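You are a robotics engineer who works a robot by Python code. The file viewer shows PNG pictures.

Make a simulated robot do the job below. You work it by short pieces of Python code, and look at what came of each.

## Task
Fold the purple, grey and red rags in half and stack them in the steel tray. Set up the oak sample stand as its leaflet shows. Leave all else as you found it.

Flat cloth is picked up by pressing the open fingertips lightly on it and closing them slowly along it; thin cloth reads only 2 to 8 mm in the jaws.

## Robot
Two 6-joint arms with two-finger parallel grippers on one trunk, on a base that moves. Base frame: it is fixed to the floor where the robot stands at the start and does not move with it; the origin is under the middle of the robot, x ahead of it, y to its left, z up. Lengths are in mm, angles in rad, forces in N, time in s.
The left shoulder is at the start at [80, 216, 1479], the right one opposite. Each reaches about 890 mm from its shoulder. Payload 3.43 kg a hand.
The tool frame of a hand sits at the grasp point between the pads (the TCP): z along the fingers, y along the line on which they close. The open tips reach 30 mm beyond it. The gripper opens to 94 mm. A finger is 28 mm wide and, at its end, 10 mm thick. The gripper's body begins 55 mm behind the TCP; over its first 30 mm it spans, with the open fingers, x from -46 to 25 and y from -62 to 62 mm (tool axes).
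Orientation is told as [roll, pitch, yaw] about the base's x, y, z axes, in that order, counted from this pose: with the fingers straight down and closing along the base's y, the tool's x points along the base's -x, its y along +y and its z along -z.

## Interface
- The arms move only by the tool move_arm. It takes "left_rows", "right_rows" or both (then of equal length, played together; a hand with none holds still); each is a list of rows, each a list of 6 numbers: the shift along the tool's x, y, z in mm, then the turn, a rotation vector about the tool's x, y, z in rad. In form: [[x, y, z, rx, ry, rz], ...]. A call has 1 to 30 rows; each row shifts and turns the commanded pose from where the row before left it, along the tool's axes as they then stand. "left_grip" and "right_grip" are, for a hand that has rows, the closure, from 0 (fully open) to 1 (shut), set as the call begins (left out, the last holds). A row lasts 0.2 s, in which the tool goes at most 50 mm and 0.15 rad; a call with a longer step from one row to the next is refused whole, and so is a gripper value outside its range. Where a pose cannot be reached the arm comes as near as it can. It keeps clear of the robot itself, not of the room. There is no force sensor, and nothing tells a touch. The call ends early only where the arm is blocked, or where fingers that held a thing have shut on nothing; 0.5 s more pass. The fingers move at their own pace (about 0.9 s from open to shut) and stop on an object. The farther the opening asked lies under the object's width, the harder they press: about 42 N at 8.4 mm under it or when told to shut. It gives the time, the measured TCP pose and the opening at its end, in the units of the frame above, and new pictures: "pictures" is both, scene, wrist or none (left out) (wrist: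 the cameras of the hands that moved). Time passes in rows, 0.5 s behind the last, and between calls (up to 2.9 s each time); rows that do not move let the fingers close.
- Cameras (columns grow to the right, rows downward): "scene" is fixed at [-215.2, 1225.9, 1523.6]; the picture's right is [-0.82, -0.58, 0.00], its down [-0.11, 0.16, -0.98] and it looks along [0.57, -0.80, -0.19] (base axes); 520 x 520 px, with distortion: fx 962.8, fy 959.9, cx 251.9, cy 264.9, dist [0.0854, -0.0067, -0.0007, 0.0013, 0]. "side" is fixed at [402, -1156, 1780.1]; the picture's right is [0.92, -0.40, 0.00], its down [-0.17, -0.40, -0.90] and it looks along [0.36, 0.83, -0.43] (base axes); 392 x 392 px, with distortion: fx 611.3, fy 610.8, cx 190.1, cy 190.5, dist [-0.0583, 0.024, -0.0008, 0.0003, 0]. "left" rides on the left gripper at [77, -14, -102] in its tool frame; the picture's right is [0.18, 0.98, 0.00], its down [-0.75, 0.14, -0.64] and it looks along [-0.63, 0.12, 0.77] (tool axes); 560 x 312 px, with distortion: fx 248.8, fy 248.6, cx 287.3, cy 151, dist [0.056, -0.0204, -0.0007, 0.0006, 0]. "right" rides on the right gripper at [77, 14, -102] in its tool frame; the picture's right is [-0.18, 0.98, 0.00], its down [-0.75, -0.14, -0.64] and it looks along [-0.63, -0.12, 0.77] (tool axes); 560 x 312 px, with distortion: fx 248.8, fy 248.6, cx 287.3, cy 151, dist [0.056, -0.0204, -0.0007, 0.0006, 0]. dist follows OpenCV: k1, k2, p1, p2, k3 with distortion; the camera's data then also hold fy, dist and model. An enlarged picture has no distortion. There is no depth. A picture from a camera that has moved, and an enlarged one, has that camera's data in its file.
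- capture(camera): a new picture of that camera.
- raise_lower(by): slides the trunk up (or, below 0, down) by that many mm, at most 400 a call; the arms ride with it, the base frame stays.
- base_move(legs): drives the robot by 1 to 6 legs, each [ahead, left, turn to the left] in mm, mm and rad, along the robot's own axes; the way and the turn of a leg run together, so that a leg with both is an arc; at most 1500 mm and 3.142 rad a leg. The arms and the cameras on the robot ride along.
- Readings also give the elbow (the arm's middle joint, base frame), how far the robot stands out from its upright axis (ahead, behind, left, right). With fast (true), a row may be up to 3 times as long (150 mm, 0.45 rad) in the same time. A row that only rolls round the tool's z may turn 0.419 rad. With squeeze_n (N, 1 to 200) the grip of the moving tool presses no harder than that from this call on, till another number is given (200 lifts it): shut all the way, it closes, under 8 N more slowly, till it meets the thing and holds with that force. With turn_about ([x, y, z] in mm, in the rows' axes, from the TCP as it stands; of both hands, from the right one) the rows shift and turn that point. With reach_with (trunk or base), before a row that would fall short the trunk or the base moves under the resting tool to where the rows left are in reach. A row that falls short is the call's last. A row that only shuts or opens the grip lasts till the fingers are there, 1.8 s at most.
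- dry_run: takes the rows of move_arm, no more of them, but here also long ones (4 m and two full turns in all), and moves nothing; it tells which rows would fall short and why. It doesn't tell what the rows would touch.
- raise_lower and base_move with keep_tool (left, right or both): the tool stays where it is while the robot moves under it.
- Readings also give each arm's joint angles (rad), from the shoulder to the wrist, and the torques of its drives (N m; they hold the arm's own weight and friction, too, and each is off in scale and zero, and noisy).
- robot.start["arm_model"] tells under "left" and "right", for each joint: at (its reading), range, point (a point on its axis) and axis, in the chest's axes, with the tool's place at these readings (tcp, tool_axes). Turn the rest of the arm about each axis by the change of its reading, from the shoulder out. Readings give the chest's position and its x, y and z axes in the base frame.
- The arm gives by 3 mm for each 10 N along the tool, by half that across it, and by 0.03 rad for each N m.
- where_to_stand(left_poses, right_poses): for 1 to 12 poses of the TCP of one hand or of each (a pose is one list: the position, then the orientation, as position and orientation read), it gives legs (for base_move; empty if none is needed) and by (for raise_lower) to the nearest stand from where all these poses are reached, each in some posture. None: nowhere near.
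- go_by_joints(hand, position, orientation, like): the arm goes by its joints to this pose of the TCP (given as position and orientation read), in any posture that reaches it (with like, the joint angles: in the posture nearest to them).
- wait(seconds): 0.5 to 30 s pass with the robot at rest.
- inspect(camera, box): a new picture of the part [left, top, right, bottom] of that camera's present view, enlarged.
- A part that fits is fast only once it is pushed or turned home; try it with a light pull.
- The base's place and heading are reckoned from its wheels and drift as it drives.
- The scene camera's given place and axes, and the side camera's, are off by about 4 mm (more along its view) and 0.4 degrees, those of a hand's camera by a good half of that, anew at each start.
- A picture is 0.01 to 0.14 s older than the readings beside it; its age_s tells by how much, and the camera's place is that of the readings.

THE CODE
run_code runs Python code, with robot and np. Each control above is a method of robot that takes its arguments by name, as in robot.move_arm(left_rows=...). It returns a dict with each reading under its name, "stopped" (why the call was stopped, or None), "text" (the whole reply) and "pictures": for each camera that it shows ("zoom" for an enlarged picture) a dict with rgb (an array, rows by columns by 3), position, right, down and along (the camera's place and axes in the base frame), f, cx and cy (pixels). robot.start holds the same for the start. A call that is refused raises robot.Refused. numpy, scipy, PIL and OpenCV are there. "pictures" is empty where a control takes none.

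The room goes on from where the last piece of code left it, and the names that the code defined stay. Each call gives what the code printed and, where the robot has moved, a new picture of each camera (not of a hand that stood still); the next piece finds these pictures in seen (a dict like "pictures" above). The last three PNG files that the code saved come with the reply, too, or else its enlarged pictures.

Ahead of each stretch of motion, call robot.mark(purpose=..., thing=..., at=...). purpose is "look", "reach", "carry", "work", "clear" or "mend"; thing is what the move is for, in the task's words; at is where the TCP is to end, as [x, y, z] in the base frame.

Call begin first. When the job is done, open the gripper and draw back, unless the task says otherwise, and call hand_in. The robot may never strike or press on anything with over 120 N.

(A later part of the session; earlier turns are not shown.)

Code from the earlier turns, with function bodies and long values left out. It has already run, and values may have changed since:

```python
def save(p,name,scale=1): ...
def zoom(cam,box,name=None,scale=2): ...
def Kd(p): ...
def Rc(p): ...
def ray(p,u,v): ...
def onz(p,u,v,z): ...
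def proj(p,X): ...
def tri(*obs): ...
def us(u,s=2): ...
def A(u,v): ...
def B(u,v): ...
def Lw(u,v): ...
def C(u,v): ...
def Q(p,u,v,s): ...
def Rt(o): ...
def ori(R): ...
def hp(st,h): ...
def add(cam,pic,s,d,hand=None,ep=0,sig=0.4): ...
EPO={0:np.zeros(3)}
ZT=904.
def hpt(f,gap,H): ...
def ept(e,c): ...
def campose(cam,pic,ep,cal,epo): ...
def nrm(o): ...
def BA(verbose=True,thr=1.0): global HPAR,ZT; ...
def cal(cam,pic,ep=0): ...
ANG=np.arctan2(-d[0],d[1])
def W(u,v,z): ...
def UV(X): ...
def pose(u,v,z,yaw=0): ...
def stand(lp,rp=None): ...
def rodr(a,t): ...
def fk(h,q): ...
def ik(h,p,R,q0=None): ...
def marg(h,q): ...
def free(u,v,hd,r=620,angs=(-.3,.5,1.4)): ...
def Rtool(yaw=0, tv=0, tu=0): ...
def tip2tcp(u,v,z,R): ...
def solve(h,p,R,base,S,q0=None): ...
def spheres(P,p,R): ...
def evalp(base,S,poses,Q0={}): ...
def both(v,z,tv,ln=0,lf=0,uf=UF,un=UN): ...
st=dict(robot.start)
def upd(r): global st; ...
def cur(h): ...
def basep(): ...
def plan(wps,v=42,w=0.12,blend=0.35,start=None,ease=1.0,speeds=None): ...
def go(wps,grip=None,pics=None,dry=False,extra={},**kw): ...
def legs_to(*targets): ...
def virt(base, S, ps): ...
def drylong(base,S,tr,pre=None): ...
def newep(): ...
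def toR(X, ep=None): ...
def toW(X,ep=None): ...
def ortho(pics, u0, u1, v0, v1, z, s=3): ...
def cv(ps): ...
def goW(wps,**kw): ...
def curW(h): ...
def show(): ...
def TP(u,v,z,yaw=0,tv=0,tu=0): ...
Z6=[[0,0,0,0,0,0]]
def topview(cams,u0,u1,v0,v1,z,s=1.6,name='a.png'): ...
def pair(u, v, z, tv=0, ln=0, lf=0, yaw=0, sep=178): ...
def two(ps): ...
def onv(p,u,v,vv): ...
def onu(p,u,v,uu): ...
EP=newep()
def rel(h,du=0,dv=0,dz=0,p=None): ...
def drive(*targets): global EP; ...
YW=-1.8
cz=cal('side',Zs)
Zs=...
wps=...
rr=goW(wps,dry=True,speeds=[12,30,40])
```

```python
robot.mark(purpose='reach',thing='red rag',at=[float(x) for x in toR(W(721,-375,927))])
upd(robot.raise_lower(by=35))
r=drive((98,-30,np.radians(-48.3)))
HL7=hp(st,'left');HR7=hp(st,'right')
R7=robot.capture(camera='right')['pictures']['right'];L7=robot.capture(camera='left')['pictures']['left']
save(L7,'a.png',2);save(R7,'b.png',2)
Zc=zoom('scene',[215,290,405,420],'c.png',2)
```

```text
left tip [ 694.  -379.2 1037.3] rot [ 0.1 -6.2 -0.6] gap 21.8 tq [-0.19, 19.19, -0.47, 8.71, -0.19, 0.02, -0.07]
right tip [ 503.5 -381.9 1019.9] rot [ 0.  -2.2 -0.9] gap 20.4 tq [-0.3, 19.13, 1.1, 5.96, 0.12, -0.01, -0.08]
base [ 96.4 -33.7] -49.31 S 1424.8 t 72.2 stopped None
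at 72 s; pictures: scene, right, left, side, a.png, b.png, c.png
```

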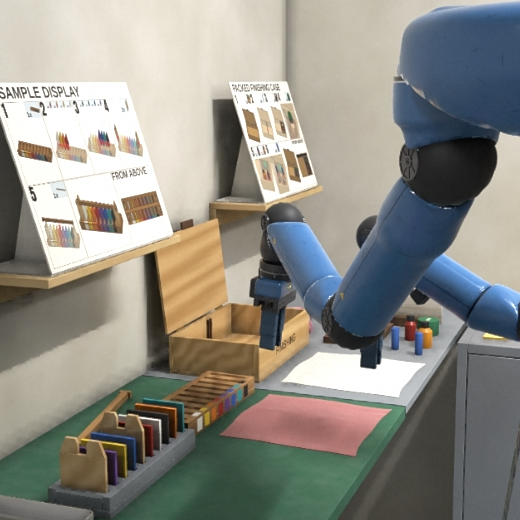

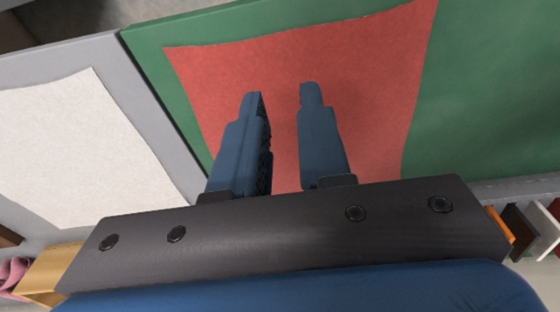

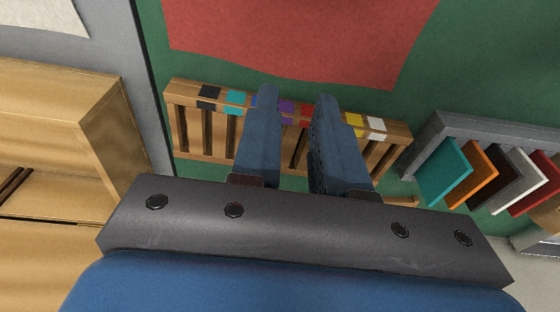

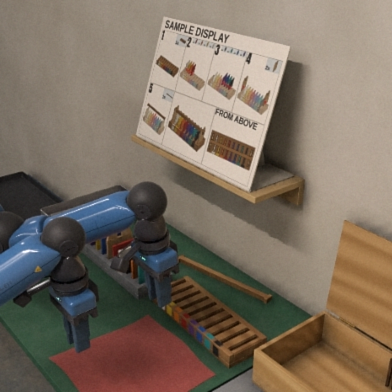

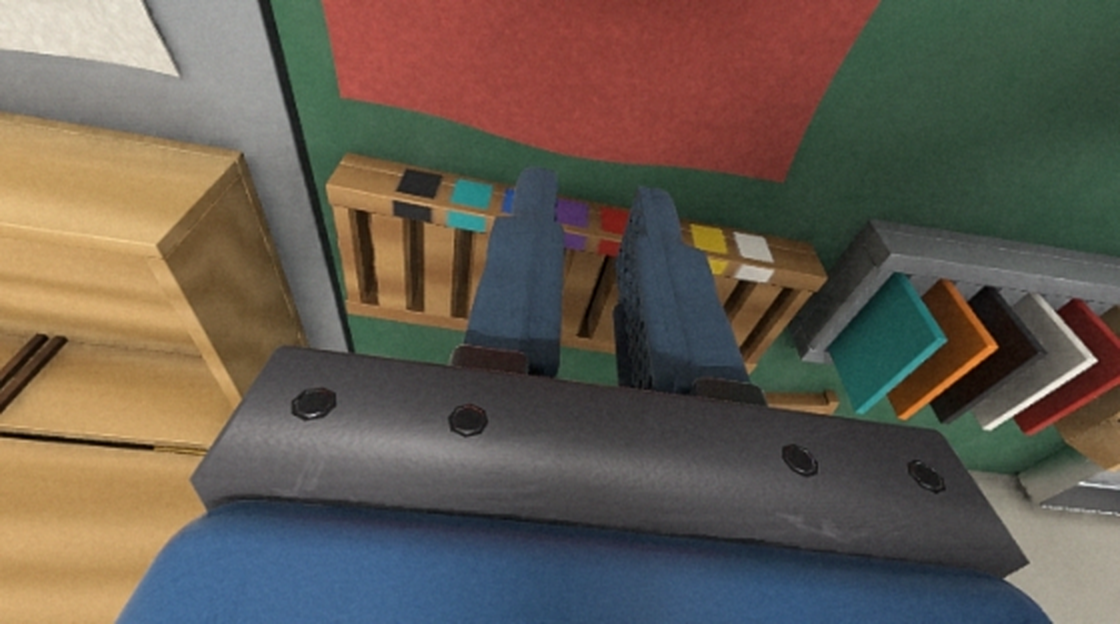

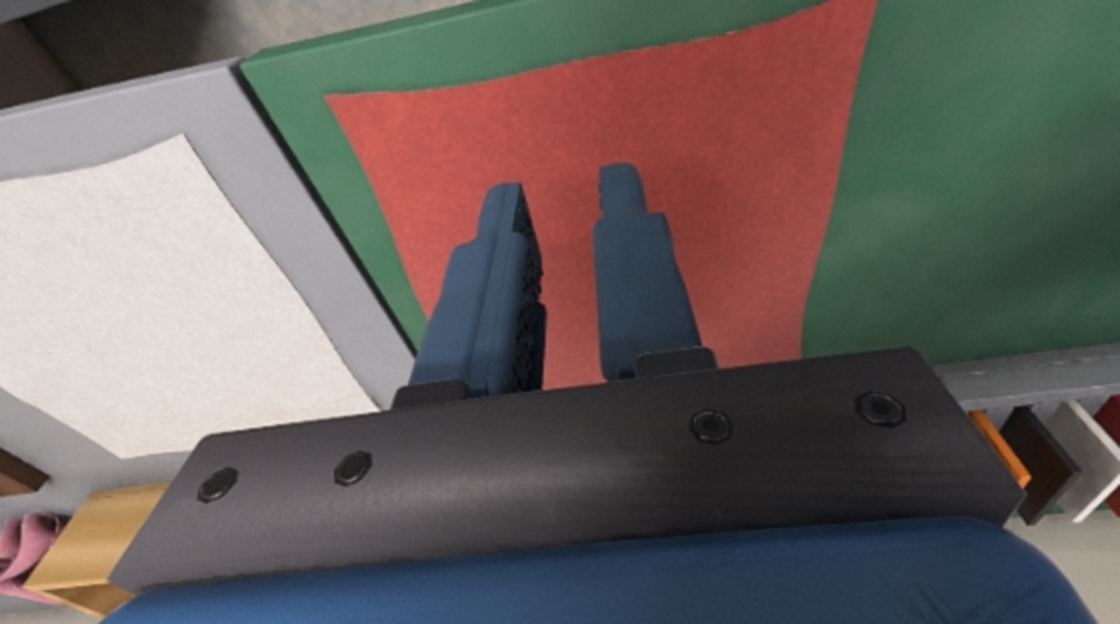

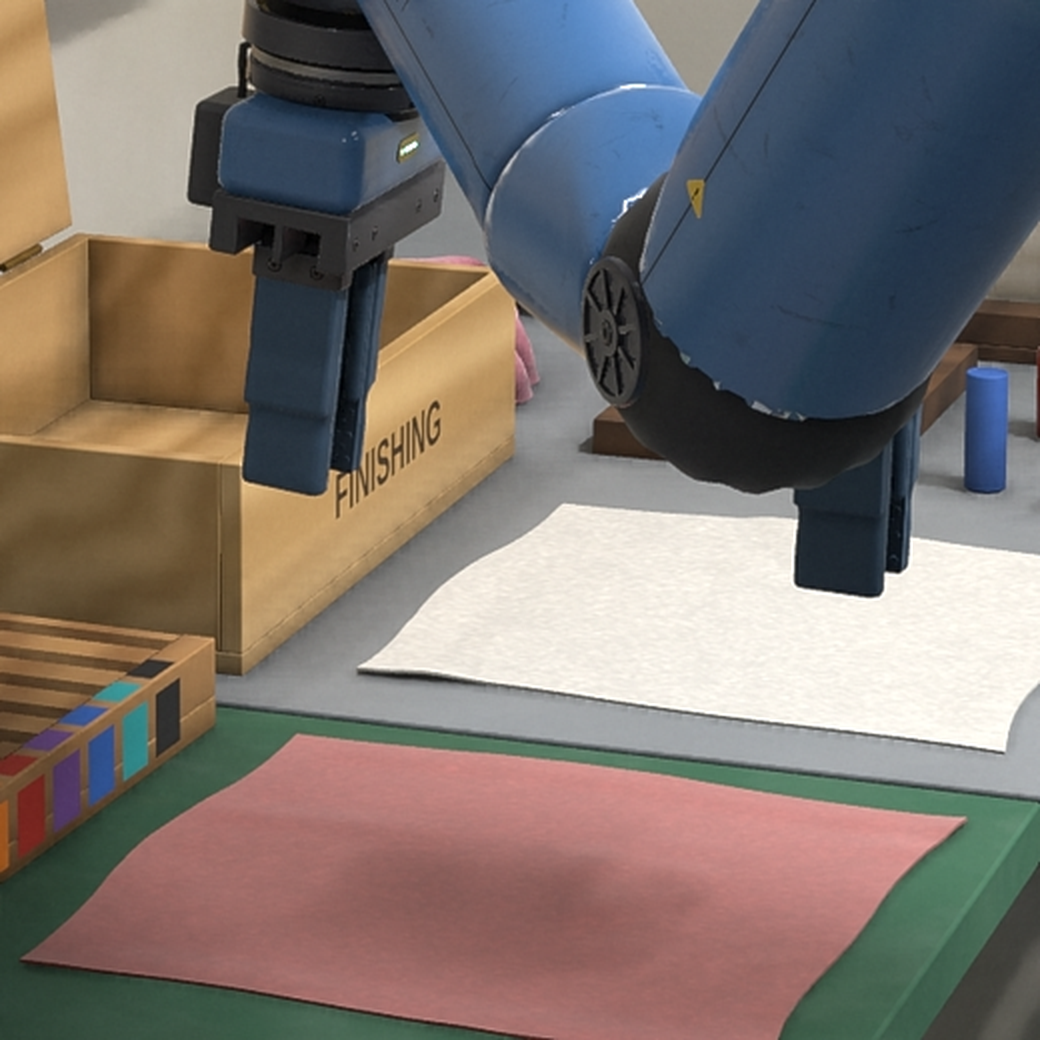

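```python
add('left',L7,2,dict(T_rFR=(342,98),T_rFL=(785,182),W_kNR=(889,254),W_oNR=(328,184),W_oNL=(826,278),W_kBR=(407,168),W_kBL=(443,175),W_kTR=(396,191),W_kTL=(434,198)),ep=EP,sig=.6)
add('right',R7,2,dict(T_rNR=(325,95)),ep=EP,sig=.7)
add('scene',Zc,2,{'f-+':(274,267),'f++':(317,273),'b+1':(356,244),'b+2':(375,233),'b-2':(420,206),'b-1':(437,196)},HL7,ep=EP,sig=.6)
add('scene',Zc,2,dict(T_rFR=(298,735),T_rNR=(966,818),T_rFL=(21,961)),sig=.6)
BA(thr=1.3);show()
F=(721.5,-375.6);N=(519,-368.8)
wps={'left':[TP(*F,950,YW),TP(*F,908,YW),TP(*F,896.3,YW)],'right':[TP(*N,945,YW),TP(*N,908,YW),TP(*N,896.3,YW)]}
rr=goW(wps,dry=True,speeds=[30,20,5])
if 'every row' in rr['text']:
    r=goW(wps,speeds=[30,20,5],grip={'left':50,'right':50});show()
    topview(['left','right'],460,780,-525,-215,ZT,1.6,'a.png')
```

```text
rms 0.2901000475267802 ZT 900.7608176227603 H [ 24.   39.2  21.6 -63.9   7.5  16.9 -48.5  13.4]
sd ZT 0.45969236933942703
scene [ 0.6  2.8 -2.5] [0.15, -0.37, 0.26]
side [-1.9  2.3 -0.9] [-0.04, 0.21, -0.08]
left [-3.5 -0.1  0.3] [-0.13, -0.16, -0.28]
right [0.3 0.4 5.8] [-0.01, 0.33, 0.04]
ep 1 [ 0.7 -3.1] -0.2700591364873468
ep 2 [-1.7 -5.2] -0.2518554296888485
ep 3 [-3.5 -4. ] -0.017498239290063843
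ep 4 [-5.2 -7.2] 0.16934118666425474
ep 5 [-8.6 -4.9] 0.20264266926090205
   left W_wBL 3 [1.6 0.4]
   left W_wTR 3 [-1.5  0.7]
left tip [ 689.9 -375.3 1037.3] rot [ 0.1 -6.2 -0.5] gap 21.8 tq [-0.19, 19.19, -0.47, 8.71, -0.19, 0.02, -0.07]
right tip [ 499.4 -378.2 1019.9] rot [ 0.  -2.2 -0.9] gap 20.4 tq [-0.3, 19.13, 1.1, 5.96, 0.12, -0.01, -0.08]
base [ 96.4 -33.7] -49.31 S 1424.8 t 72.2 stopped None
9 rows: every row is in reach
left tip [ 721.5 -375.1  901.5] rot [-0.  -0.4 -2. ] gap 49.9 tq [-0.63, 15.9, -0.49, 6.33, 0.14, 0.39, -0.06]
right tip [ 519.8 -368.   901.3] rot [-0.1 -0.4 -1.7] gap 50.4 tq [-1.36, 14.77, 0.98, 3.59, 0.24, 0.31, 0.01]
base [ 96.3 -33.6] -49.31 S 1425.0 t 74.3 stopped None
at 74 s; pictures: scene, right, left, side, a.png
```

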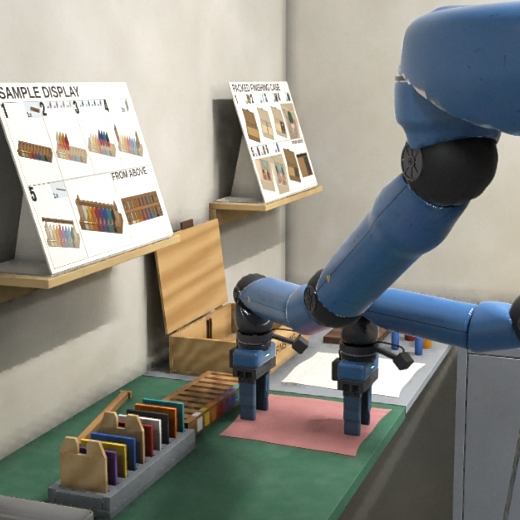

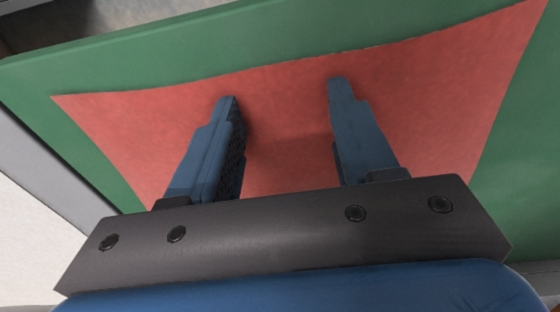

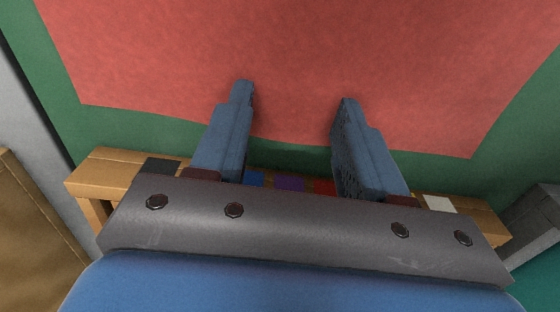

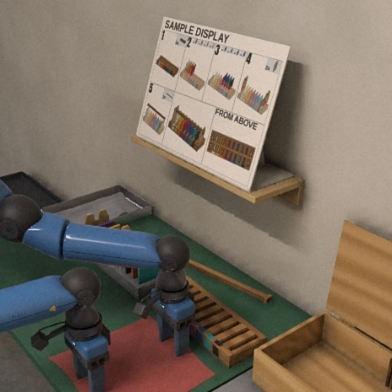

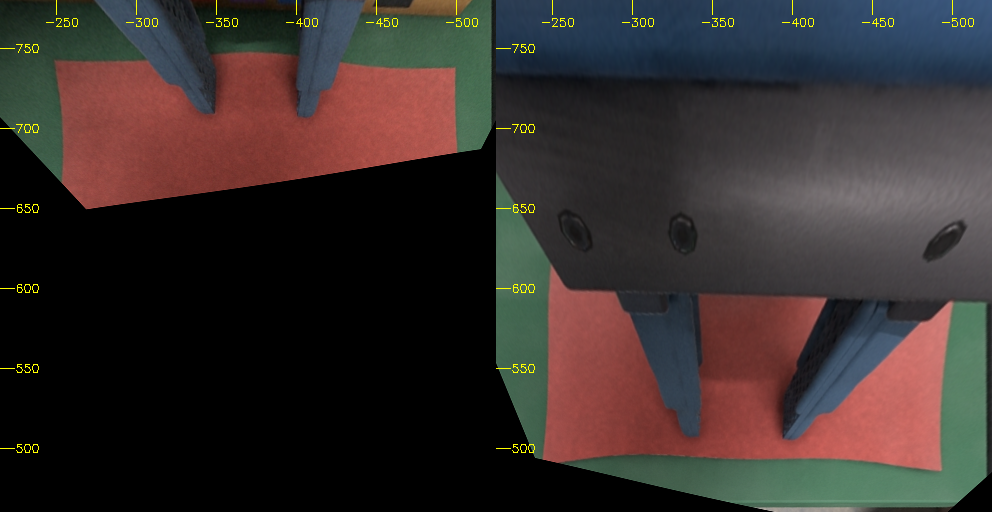

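```python
robot.mark(purpose='work',thing='red rag',at=[float(x) for x in cur('left')[0]])
r=upd(robot.move_arm(left_rows=Z6,right_rows=Z6,left_grip=1,right_grip=1,squeeze_n=7.5));show()
zs=cal('scene',zoom('scene',[210,350,400,480]))
topview(['left','right',zs],460,780,-525,-215,ZT,1.6,'a.png')
```

```text
left tip [ 721.9 -375.   901.5] rot [-0.3 -0.3 -1.7] gap 10.1 tq [0.11, 15.81, -0.49, 6.11, -0.08, 0.25, -0.07]
right tip [ 519.6 -367.9  901.3] rot [-0.1 -0.3 -1.7] gap 11.0 tq [-0.14, 14.18, 1.05, 3.6, -0.03, -0.2, -0.1]
base [ 96.4 -33.7] -49.31 S 1424.8 t 78.7 stopped None
at 79 s; pictures: scene, right, left, side, a.png
```

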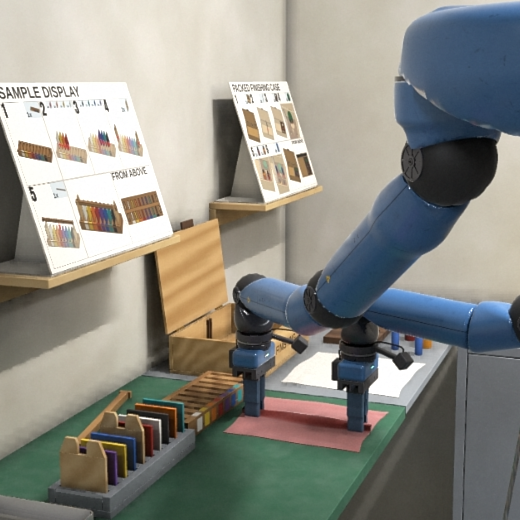

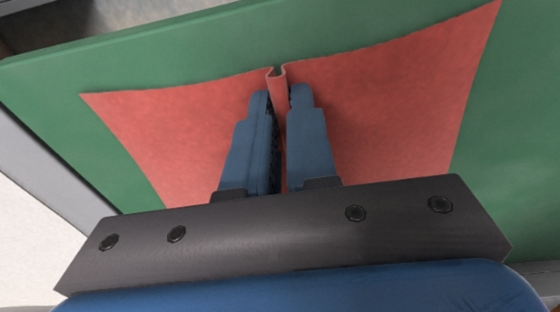

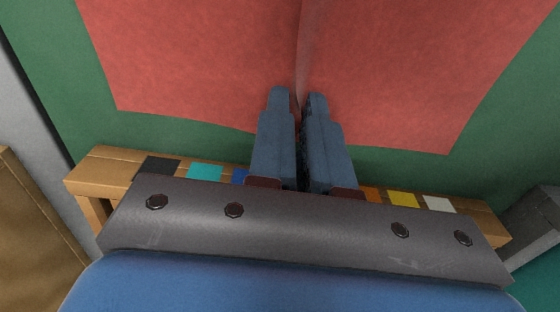

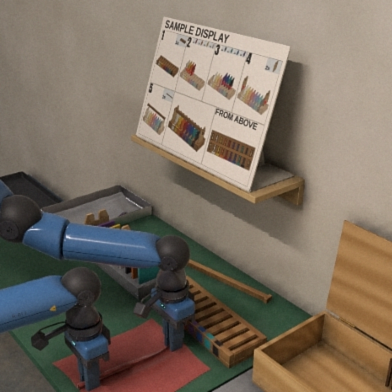

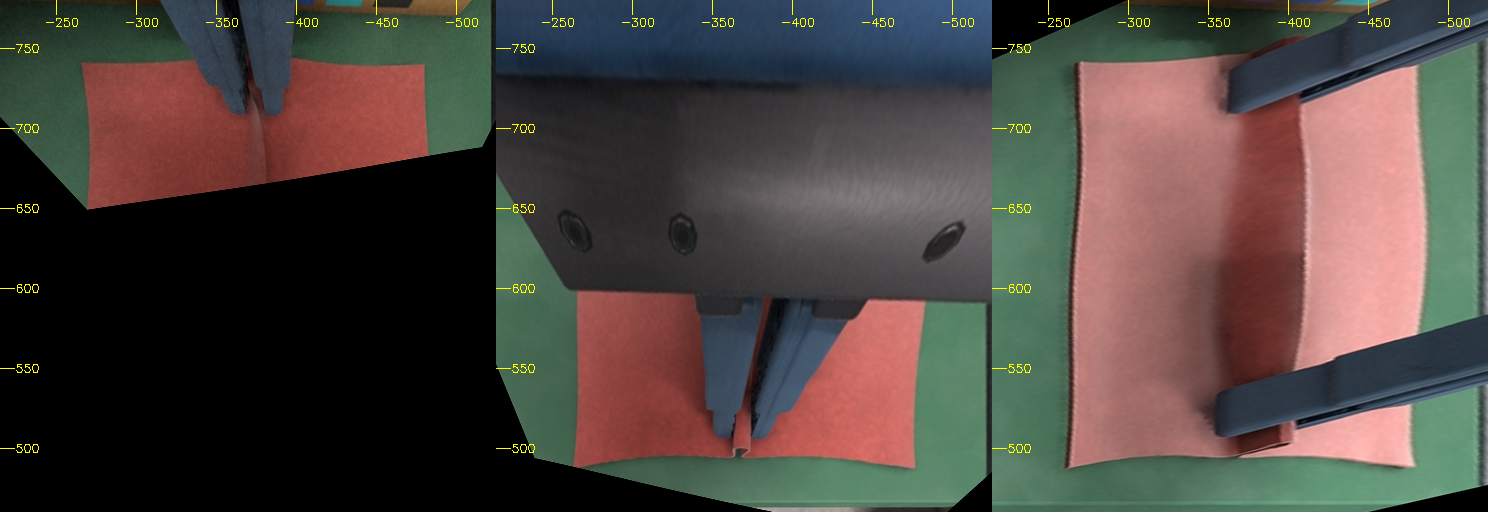

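```python
wps=two([pair(722,-375,950,0,0,0,-2.0,203.5),pair(722,-375,1015,0,10,4,-1.5,205),pair(720,-373,1055,0,16,7,0,206),pair(719,-371,1070,0,17,8,0,206)])
rr=goW(wps,dry=True,v=22)
if 'every row' in rr['text']:
    robot.mark(purpose='work',thing='red rag',at=[float(x) for x in toR(wps['left'][-1][0])])
    rows,_=plan({h:cv(v) for h,v in wps.items()},v=22)
    r=upd(robot.move_arm(left_rows=Z6*2+rows['left_rows'],right_rows=Z6*2+rows['right_rows'],left_grip=1,right_grip=1,squeeze_n=20));show()
    zoom('side',[30,230,192,392],'a.png',2);
```

```text
9 rows: every row is in reach
left tip [ 718.1 -371.8 1065. ] rot [ 0.1 -7.4 -0.2] gap 2.6 tq [1.96, 20.26, -0.43, 8.83, -0.73, 0.62, -0.06]
right tip [ 514.2 -371.  1065.4] rot [  0.1 -17.1   0.1] gap 10.1 tq [0.13, 17.19, 1.04, 6.07, 0.0, -0.49, 0.0]
base [ 96.3 -33.6] -49.31 S 1424.8 t 81.4 stopped None
at 82 s; pictures: scene, right, left, side, a.png
```

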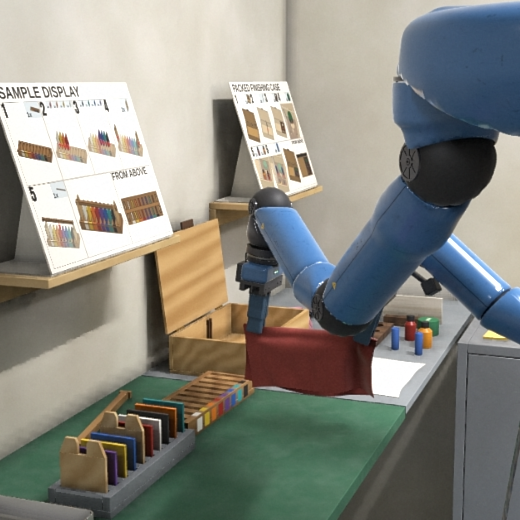

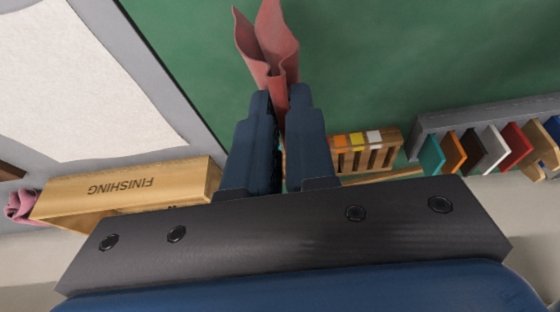

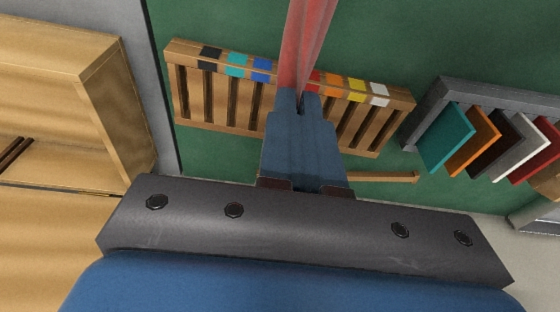

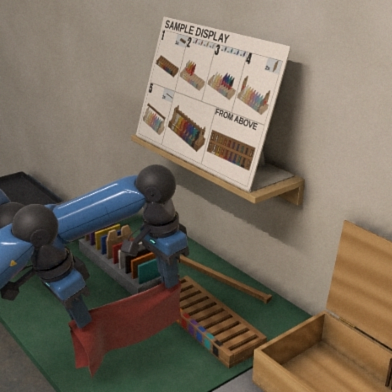

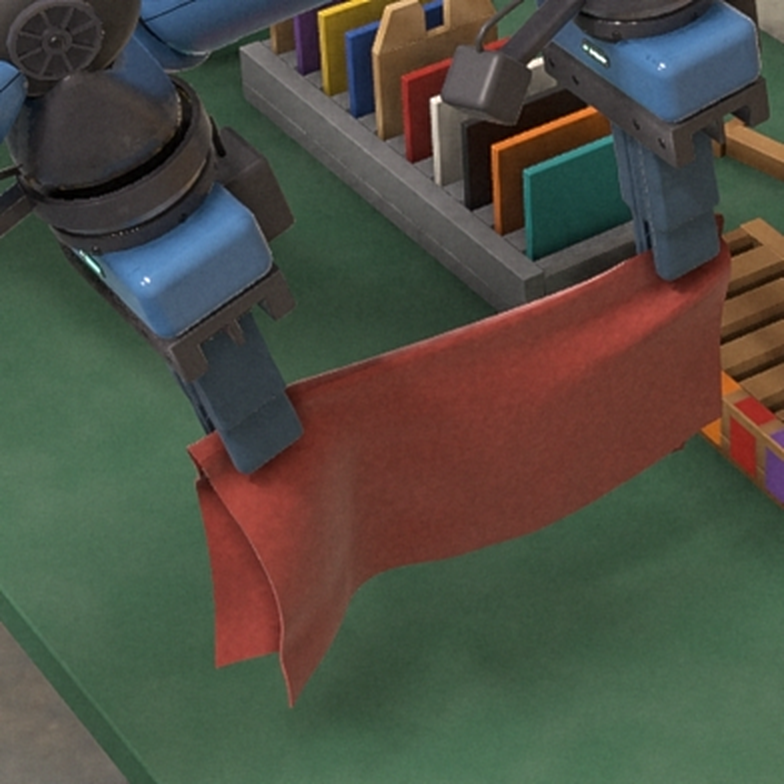

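```python
robot.mark(purpose='carry',thing='red rag',at=[float(x) for x in toR(TP(998,297,926,0,22,-9)[0])])
r=drive((96,495,np.radians(-48.8)),(283,514,np.radians(-48.5)))
HL8=hp(st,'left');HR8=hp(st,'right');R8=robot.capture(camera='right')['pictures']['right']
Zs=zoom('side',[15,125,140,250],'a.png',2.5);save(R8,'b.png',2)
Zc=zoom('scene',[40,330,200,490],'c.png',2)
```

```text
left tip [ 914.8  182.1 1067.7] rot [ 0.2 -7.6  0.2] gap 2.6 tq [2.51, 19.71, -0.42, 9.33, -0.97, 0.72, -0.06]
right tip [ 710.8  181.  1066.9] rot [  0.1 -17.3   0.5] gap 10.1 tq [0.22, 16.48, 1.3, 6.12, 0.0, -0.34, -0.07]
base [294.1 518.2] -48.91 S 1424.8 t 87.1 stopped None
at 88 s; pictures: scene, right, left, side, a.png, b.png, c.png
```

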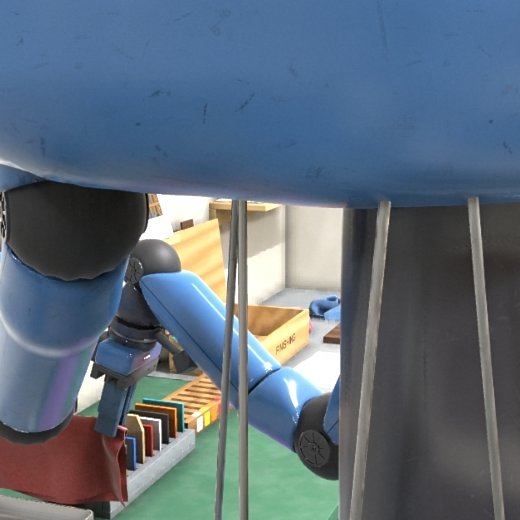

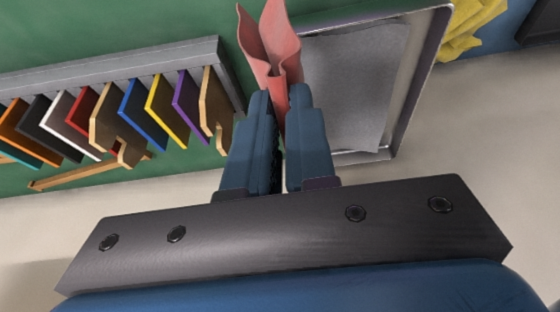

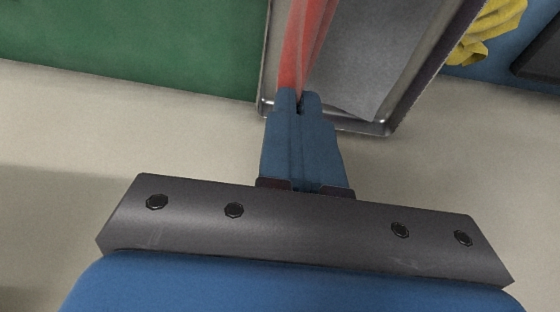

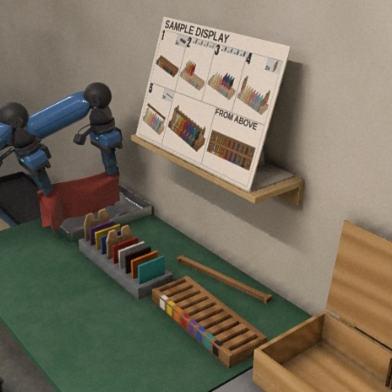

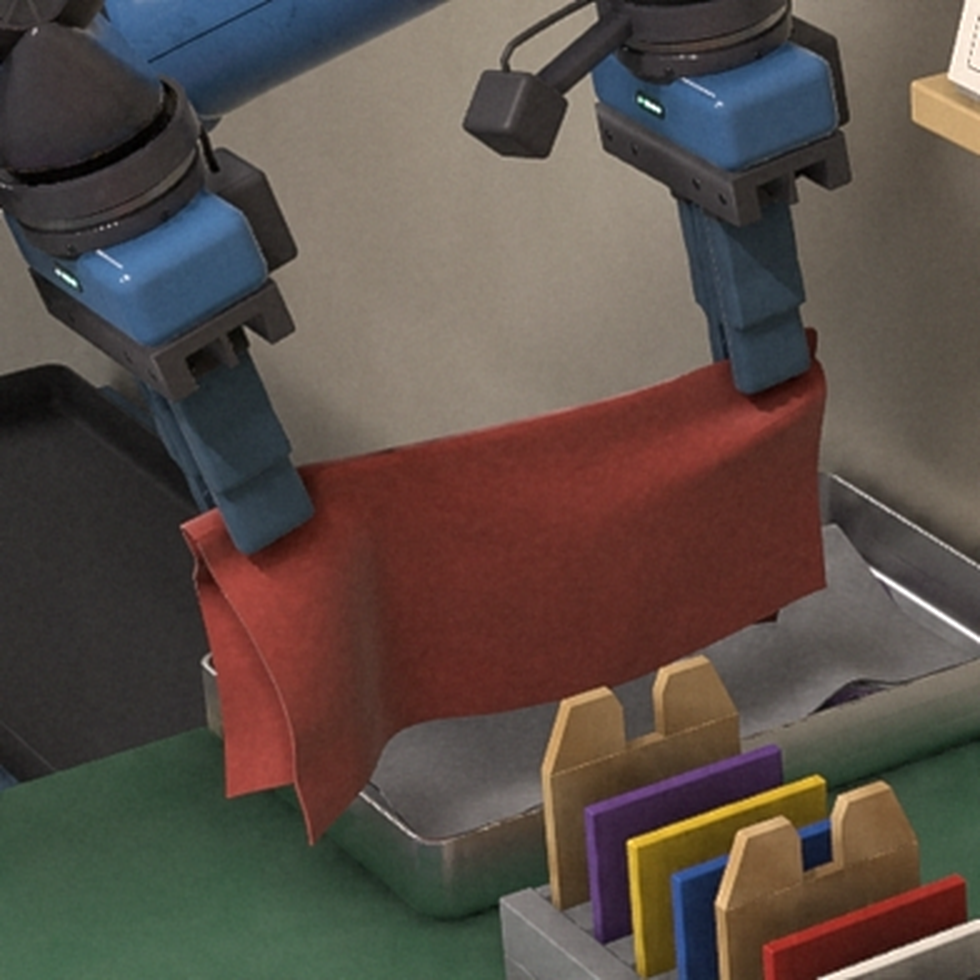

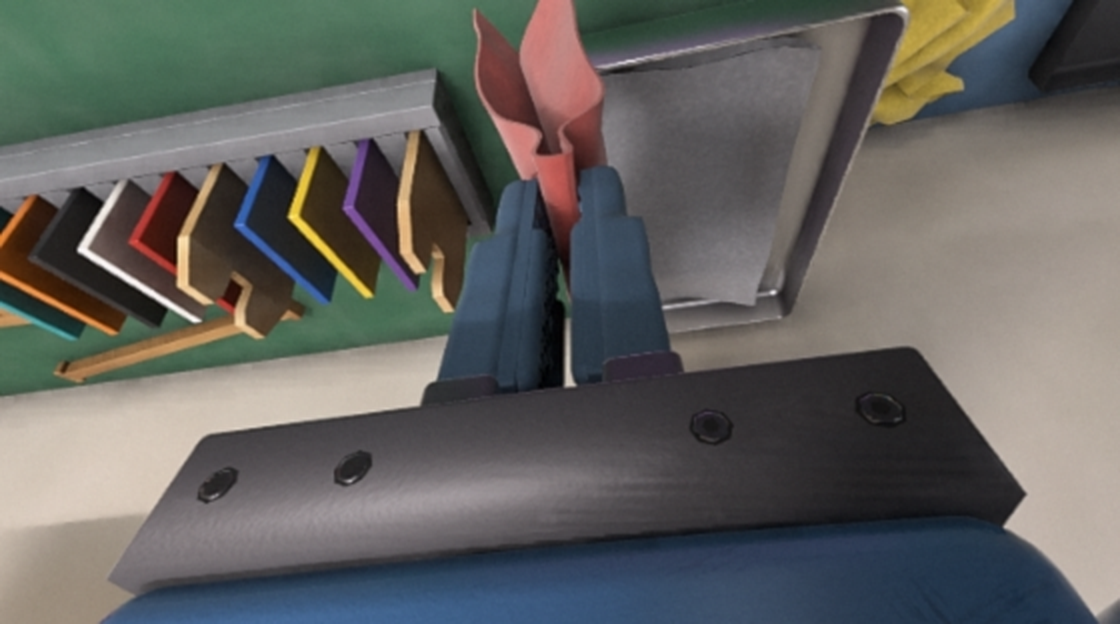

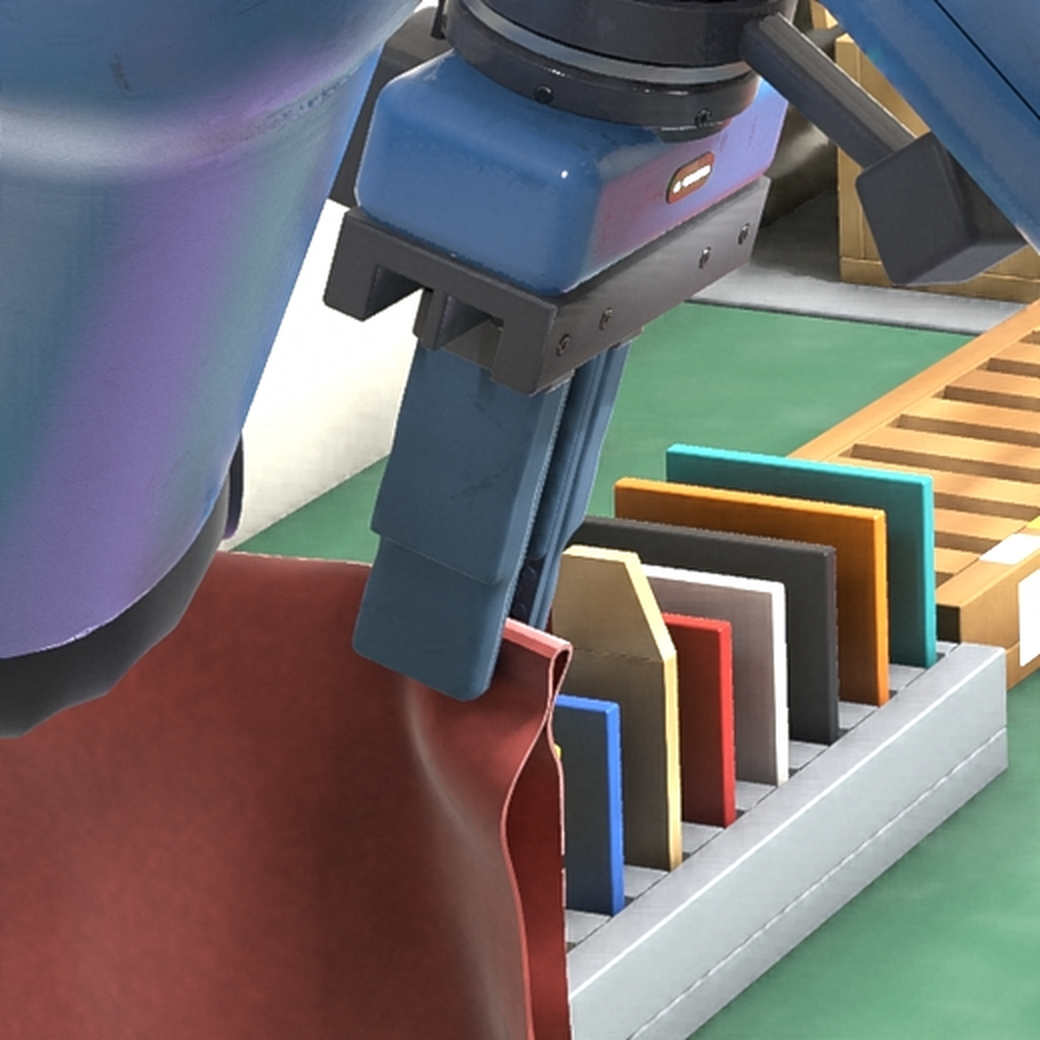

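```python
add('side',Zs,2.5,{'b+1':(611,137),'b+2':(636,151),'b-2':(696,186),'b-1':(721,200)},HL8,ep=EP,sig=.8)
add('scene',Zc,2,{'b+1':(564,345),'b+2':(606,319),'b-2':(705,257),'b-1':(744,233)},HR8,ep=EP,sig=.5)
add('right',R8,2,dict(W_kNL=(432,105)),ep=EP,sig=.8)
BA(thr=1.5);show();b=basep();TBt=tuple(UV(toW(W(b[0],b[1],0)))[:2])+(b[2]+EPO[EP][2],);print(TBt)
print(evalp(TBt,1390,[pair(998,136,1030,0,4,11,sep=204.5),pair(998,262,952,17,6,9,sep=204.5),pair(998,297,926,22,7,9,sep=204.5)]))
wps=two([pair(955,160,1068,0,9,9,sep=204.5),pair(998,135,1064,0,4,11,sep=204.5)])
rr=goW(wps,dry=True,v=25)
if 'every row' in rr['text']:
    r=goW(wps,v=25);show()
    Zs=zoom('side',[45,135,165,255],'a.png',2.5)
```

```text
rms 0.3130474114040742 ZT 900.7697555403064 H [ 24.   39.2  21.6 -63.9   7.5  16.9 -48.6  13.4]
sd ZT 0.45744339362455766
scene [ 1.   2.6 -3.1] [0.15, -0.38, 0.28]
side [-1.9  2.9 -1.5] [-0.0, 0.22, -0.1]
left [-3.5 -0.1  0.3] [-0.14, -0.16, -0.28]
right [0.3 0.5 5.8] [0.02, 0.31, 0.03]
ep 1 [ 0.6 -3.4] -0.23453933057849072
ep 2 [-2.1 -6. ] -0.13679288458483976
ep 3 [-3.4 -4.1] -0.006514996823133787
ep 4 [-5.4 -7.8] 0.2509365433226406
ep 5 [-8.5 -5. ] 0.21464158685983342
ep 6 [-2.4  6.5] -1.2131277479421472
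   left W_wBL 3 [1.5 0.4]
   left W_wTR 3 [-1.5  0.7]
left tip [ 917.2  175.4 1067.7] rot [ 0.2 -7.6 -1.2] gap 2.6 tq [2.51, 19.71, -0.42, 9.33, -0.97, 0.72, -0.06]
right tip [ 713.2  179.3 1066.9] rot [  0.1 -17.3  -1. ] gap 10.1 tq [0.22, 16.48, 1.3, 6.12, 0.0, -0.34, -0.07]
base [294.1 518.2] -48.91 S 1424.8 t 87.1 stopped None
(np.float64(293.3952087418713), np.float64(525.0752196279975), np.float64(-0.8747458515016359))
[[ 43.   23.8  40.1  19.9  11.3   0. ]
 [ 28.9 110.3  52.3  21.2  19.6   0. ]
 [ 20.4 120.3  41.2  25.2  24.1   0. ]]
5 rows: every row is in reach
left tip [1001.   135.  1061.9] rot [ -0.  -10.7  -0.2] gap 2.6 tq [0.66, 22.95, -0.51, 10.03, -0.57, 0.24, -0.01]
right tip [ 796.8  135.6 1062.5] rot [ 0.2 -3.8  0.1] gap 10.1 tq [0.44, 23.63, 1.01, 6.5, -0.07, -0.2, -0.1]
base [294.  518.2] -48.91 S 1424.8 t 90.4 stopped None
at 91 s; pictures: scene, right, left, side, a.png
```

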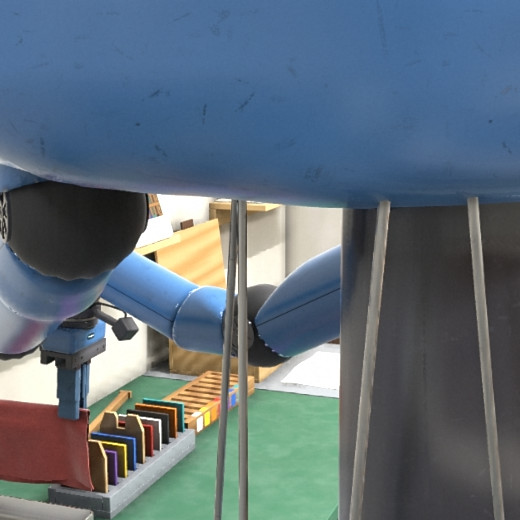

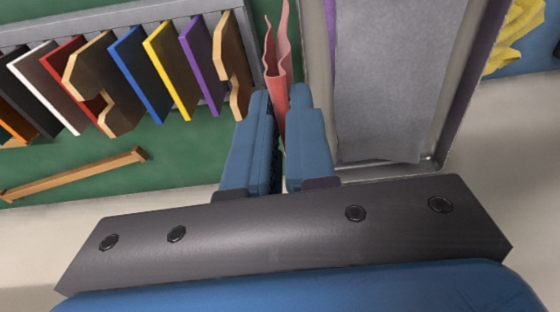

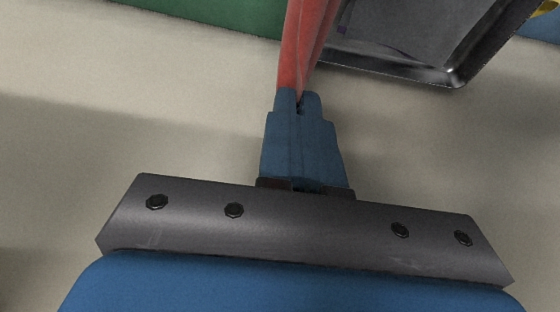

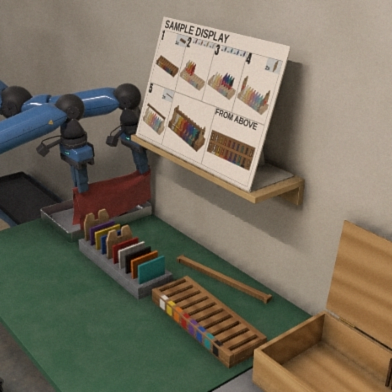

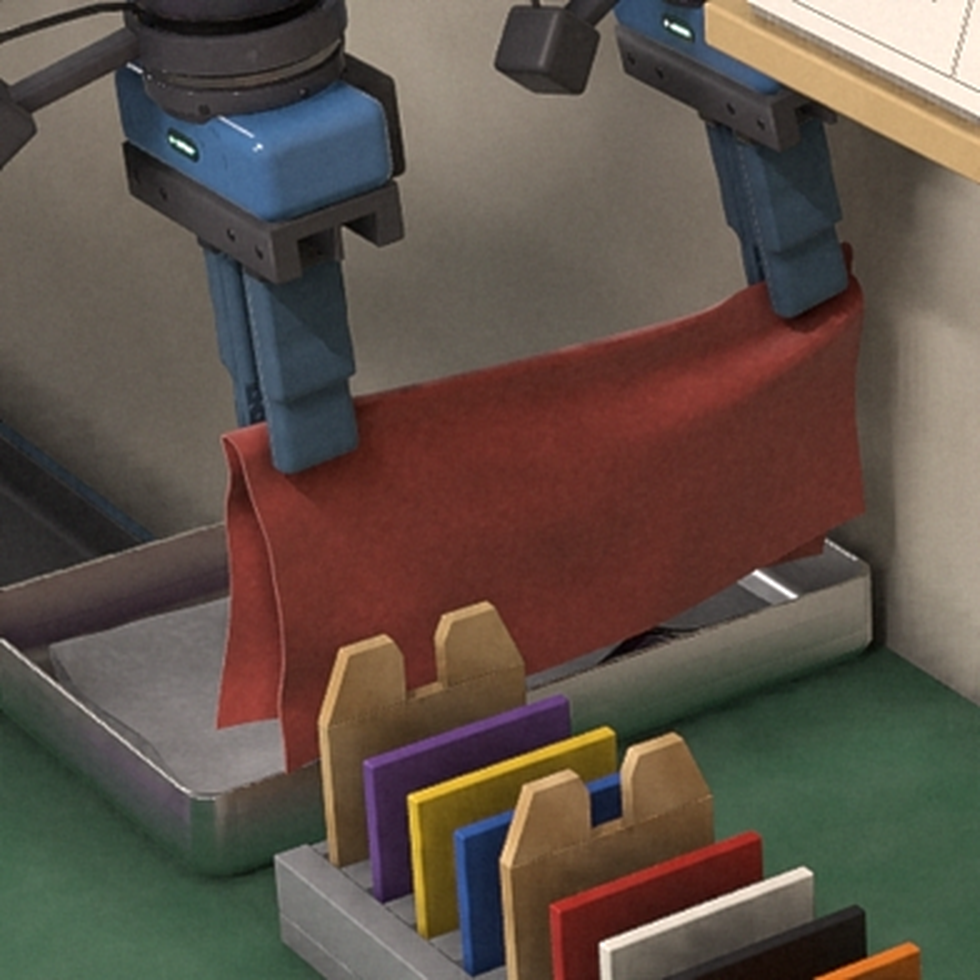

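```python
upd(robot.raise_lower(by=-35));show()
sp=204.5
wps=two([pair(1000,140,1011,1,4,11,sep=sp),pair(1000,200,984,8,4,10,sep=sp),pair(1000,240,964,14,5,9,sep=sp),pair(1000,266,952,18,5,9,sep=sp),pair(1000,286,939,21,6,9,sep=sp),pair(1000,298,925,22,6,9,sep=sp)])
rr=goW(wps,dry=True,v=18)
if 'every row' in rr['text']:
    robot.mark(purpose='carry',thing='red rag',at=[float(x) for x in toR(wps['left'][-1][0])])
    r=goW(wps,v=18);show()
    Zs=zoom('side',[35,160,160,260],'a.png',2.5)
    topview(['left','right'],740,1050,130,360,913,2.4,'b.png')
```

```text
left tip [1000.9  135.2 1027.7] rot [  0.1 -10.7  -0.2] gap 2.6 tq [1.08, 22.33, -0.45, 9.85, -0.5, 0.35, -0.07]
right tip [ 796.6  135.6 1027.9] rot [ 0.1 -3.9  0.1] gap 10.1 tq [0.1, 22.98, 0.94, 6.02, -0.04, -0.17, -0.07]
base [294.1 518.2] -48.91 S 1389.6 t 92.7 stopped None
13 rows: every row is in reach
left tip [1000.3  298.   923.7] rot [-22.4  -8.3   3.2] gap 2.6 tq [0.45, 16.28, -0.48, 9.36, 0.04, 0.42, -0.04]
right tip [796.1 297.5 924.6] rot [-22.2  -5.4   2.2] gap 10.3 tq [0.19, 20.91, 0.74, 6.67, -0.33, -0.42, -0.14]
base [294.1 518.2] -49.02 S 1389.6 t 96.2 stopped None
at 96 s; pictures: scene, right, left, side, a.png, b.png
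```

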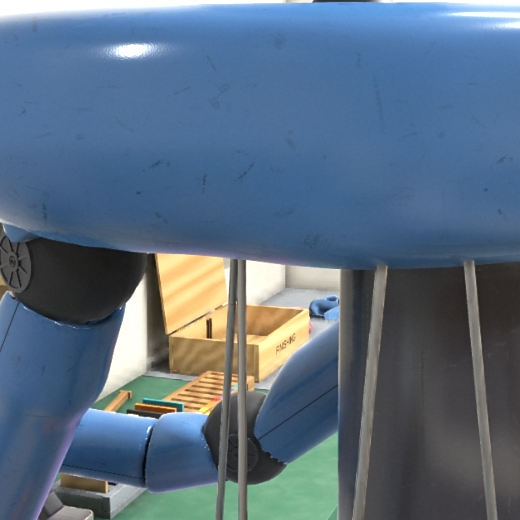

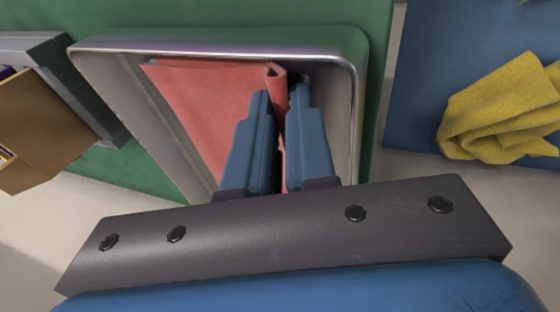

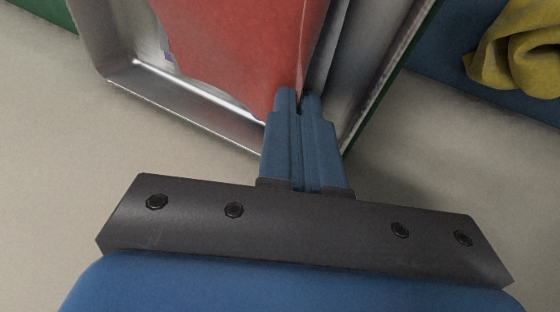

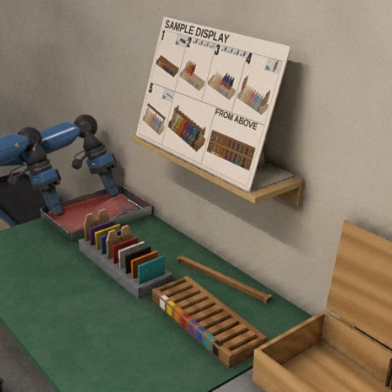

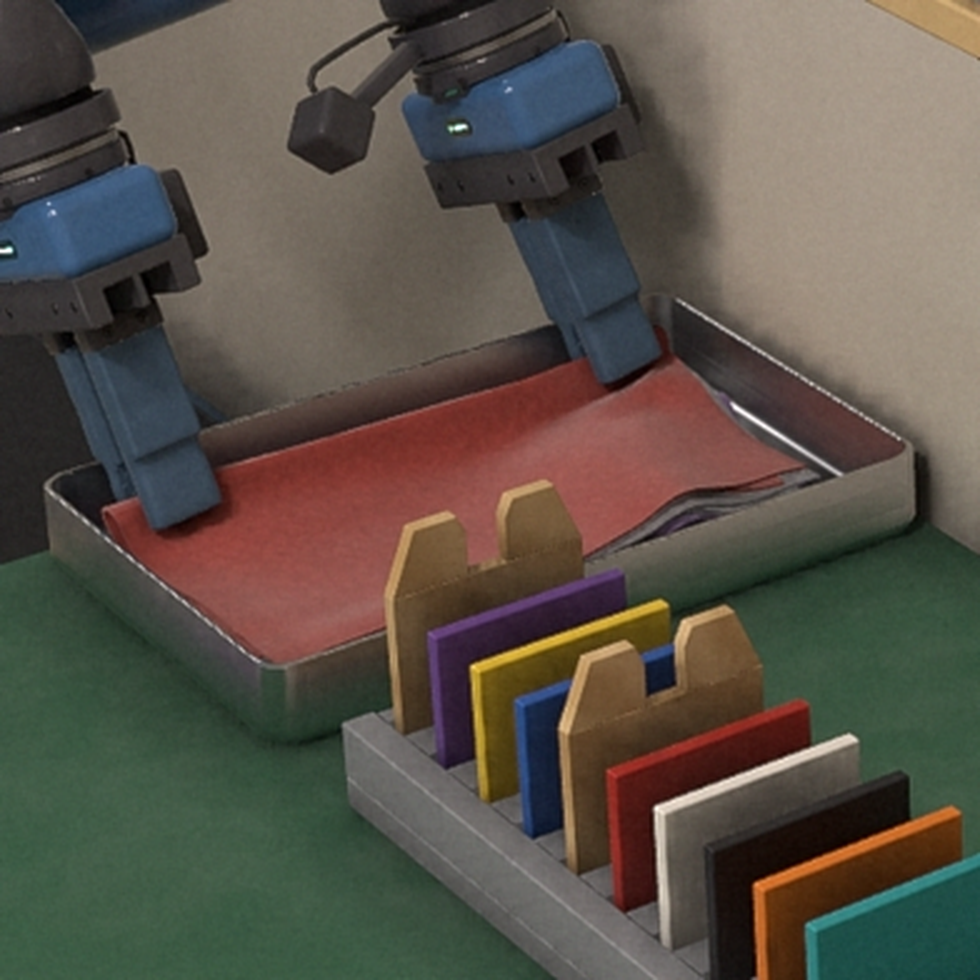

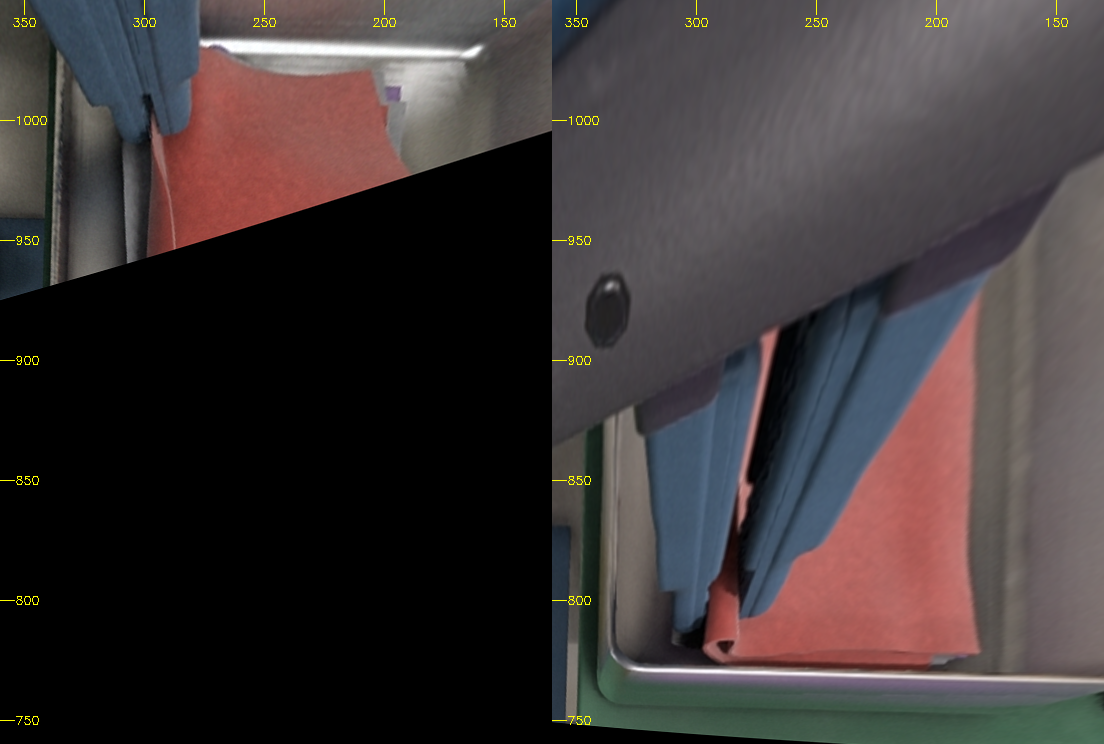

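```python
def eval1(h,base,S,poses):
    out=[]
    for p,R in poses:
        q,e,P=solve(h,p,R,base,S);out.append((680-np.linalg.norm(P[4]-P[1]),*np.degrees(marg(h,q)),e,P[2][2]))
    return np.array(out)
tl=[TP(809,91,960),TP(809,-170,960),TP(809,-170,1075),TP(809,91,1100),TP(832,-228,1100),TP(830,-256,1075),TP(823,-489,960),TP(823,-489,1090)]
for ub in(60,80):
  for S in(1460,1480):
    print(ub,S);print(eval1('left',(ub,-292,np.radians(-45)),S,tl)[:,[0,1,5,6,7]].T)
b=basep();print(st['robot x, y, heading'])
x0,y0,h0=st['robot x, y, heading']
for da,dl in[(450,-675),(450,-750),(375,-675),(375,-750),(525,-675),(525,-600),(450,-600),(300,-750)]:
    X=np.array([x0+da*np.cos(h0)-dl*np.sin(h0),y0+da*np.sin(h0)+dl*np.cos(h0),0]);u,v,_=UV(X)
    Rb=rodr([0,0,1],h0)
    f=free(u,v,h0-ANG);print((round(u),round(v)),f)
```

```text
60 1460
[[ 13.4  77.7 118.8  55.7 102.2  96.   -0.7  38.7]
 [ 34.   59.3  59.3  34.   65.3  68.1  89.9  89.9]
 [ 27.9  14.1  -3.7   4.1  -3.9  -0.5  35.2   8.7]
 [144.  169.3 169.3 144.  168.7 165.9 144.1 144.1]
 [  0.    0.    0.    0.    0.    0.    0.    0. ]]
60 1480
[[  5.2  68.6 113.1  51.4  97.6  90.5  -3.1  34.1]
 [ 34.   59.3  59.3  34.   65.3  68.1  89.9  89.9]
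 [ 33.3  17.6  -0.8   6.8  -1.2   2.4  47.5  11.7]
 [144.  169.3 169.3 144.  168.7 165.9 144.1 144.1]
 [  0.    0.    0.    0.    0.    0.    4.2   0. ]]
80 1460
[[ 29.5  95.6 138.   72.9 121.7 115.2  15.5  55.9]
 [ 33.1  59.2  59.2  33.1  65.4  68.3  90.8  90.8]
 [ 23.1  11.7  -6.1   0.8  -6.7  -3.2  27.2   5. ]
 [143.1 169.1 169.1 143.1 168.6 165.7 143.2 143.2]
 [  0.    0.    0.    0.    0.    0.    0.    0. ]]
80 1480
[[ 21.1  86.2 132.1  68.5 116.9 109.5   7.3  51.3]
 [ 33.1  59.2  59.2  33.1  65.4  68.3  90.8  90.8]
 [ 27.3  15.1  -3.2   3.5  -4.   -0.3  32.3   7.8]
 [143.1 169.1 169.1 143.1 168.6 165.7 143.2 143.2]
 [  0.    0.    0.    0.    0.    0.    0.    0. ]]
[157.6, 574.6, -0.607]
(80, -264) None
(23, -313) None
(30, -208) None
(-26, -257) None
(129, -321) None
(185, -272) None
(136, -215) None
(-75, -200) None
at 96 s; pictures: scene, side
```

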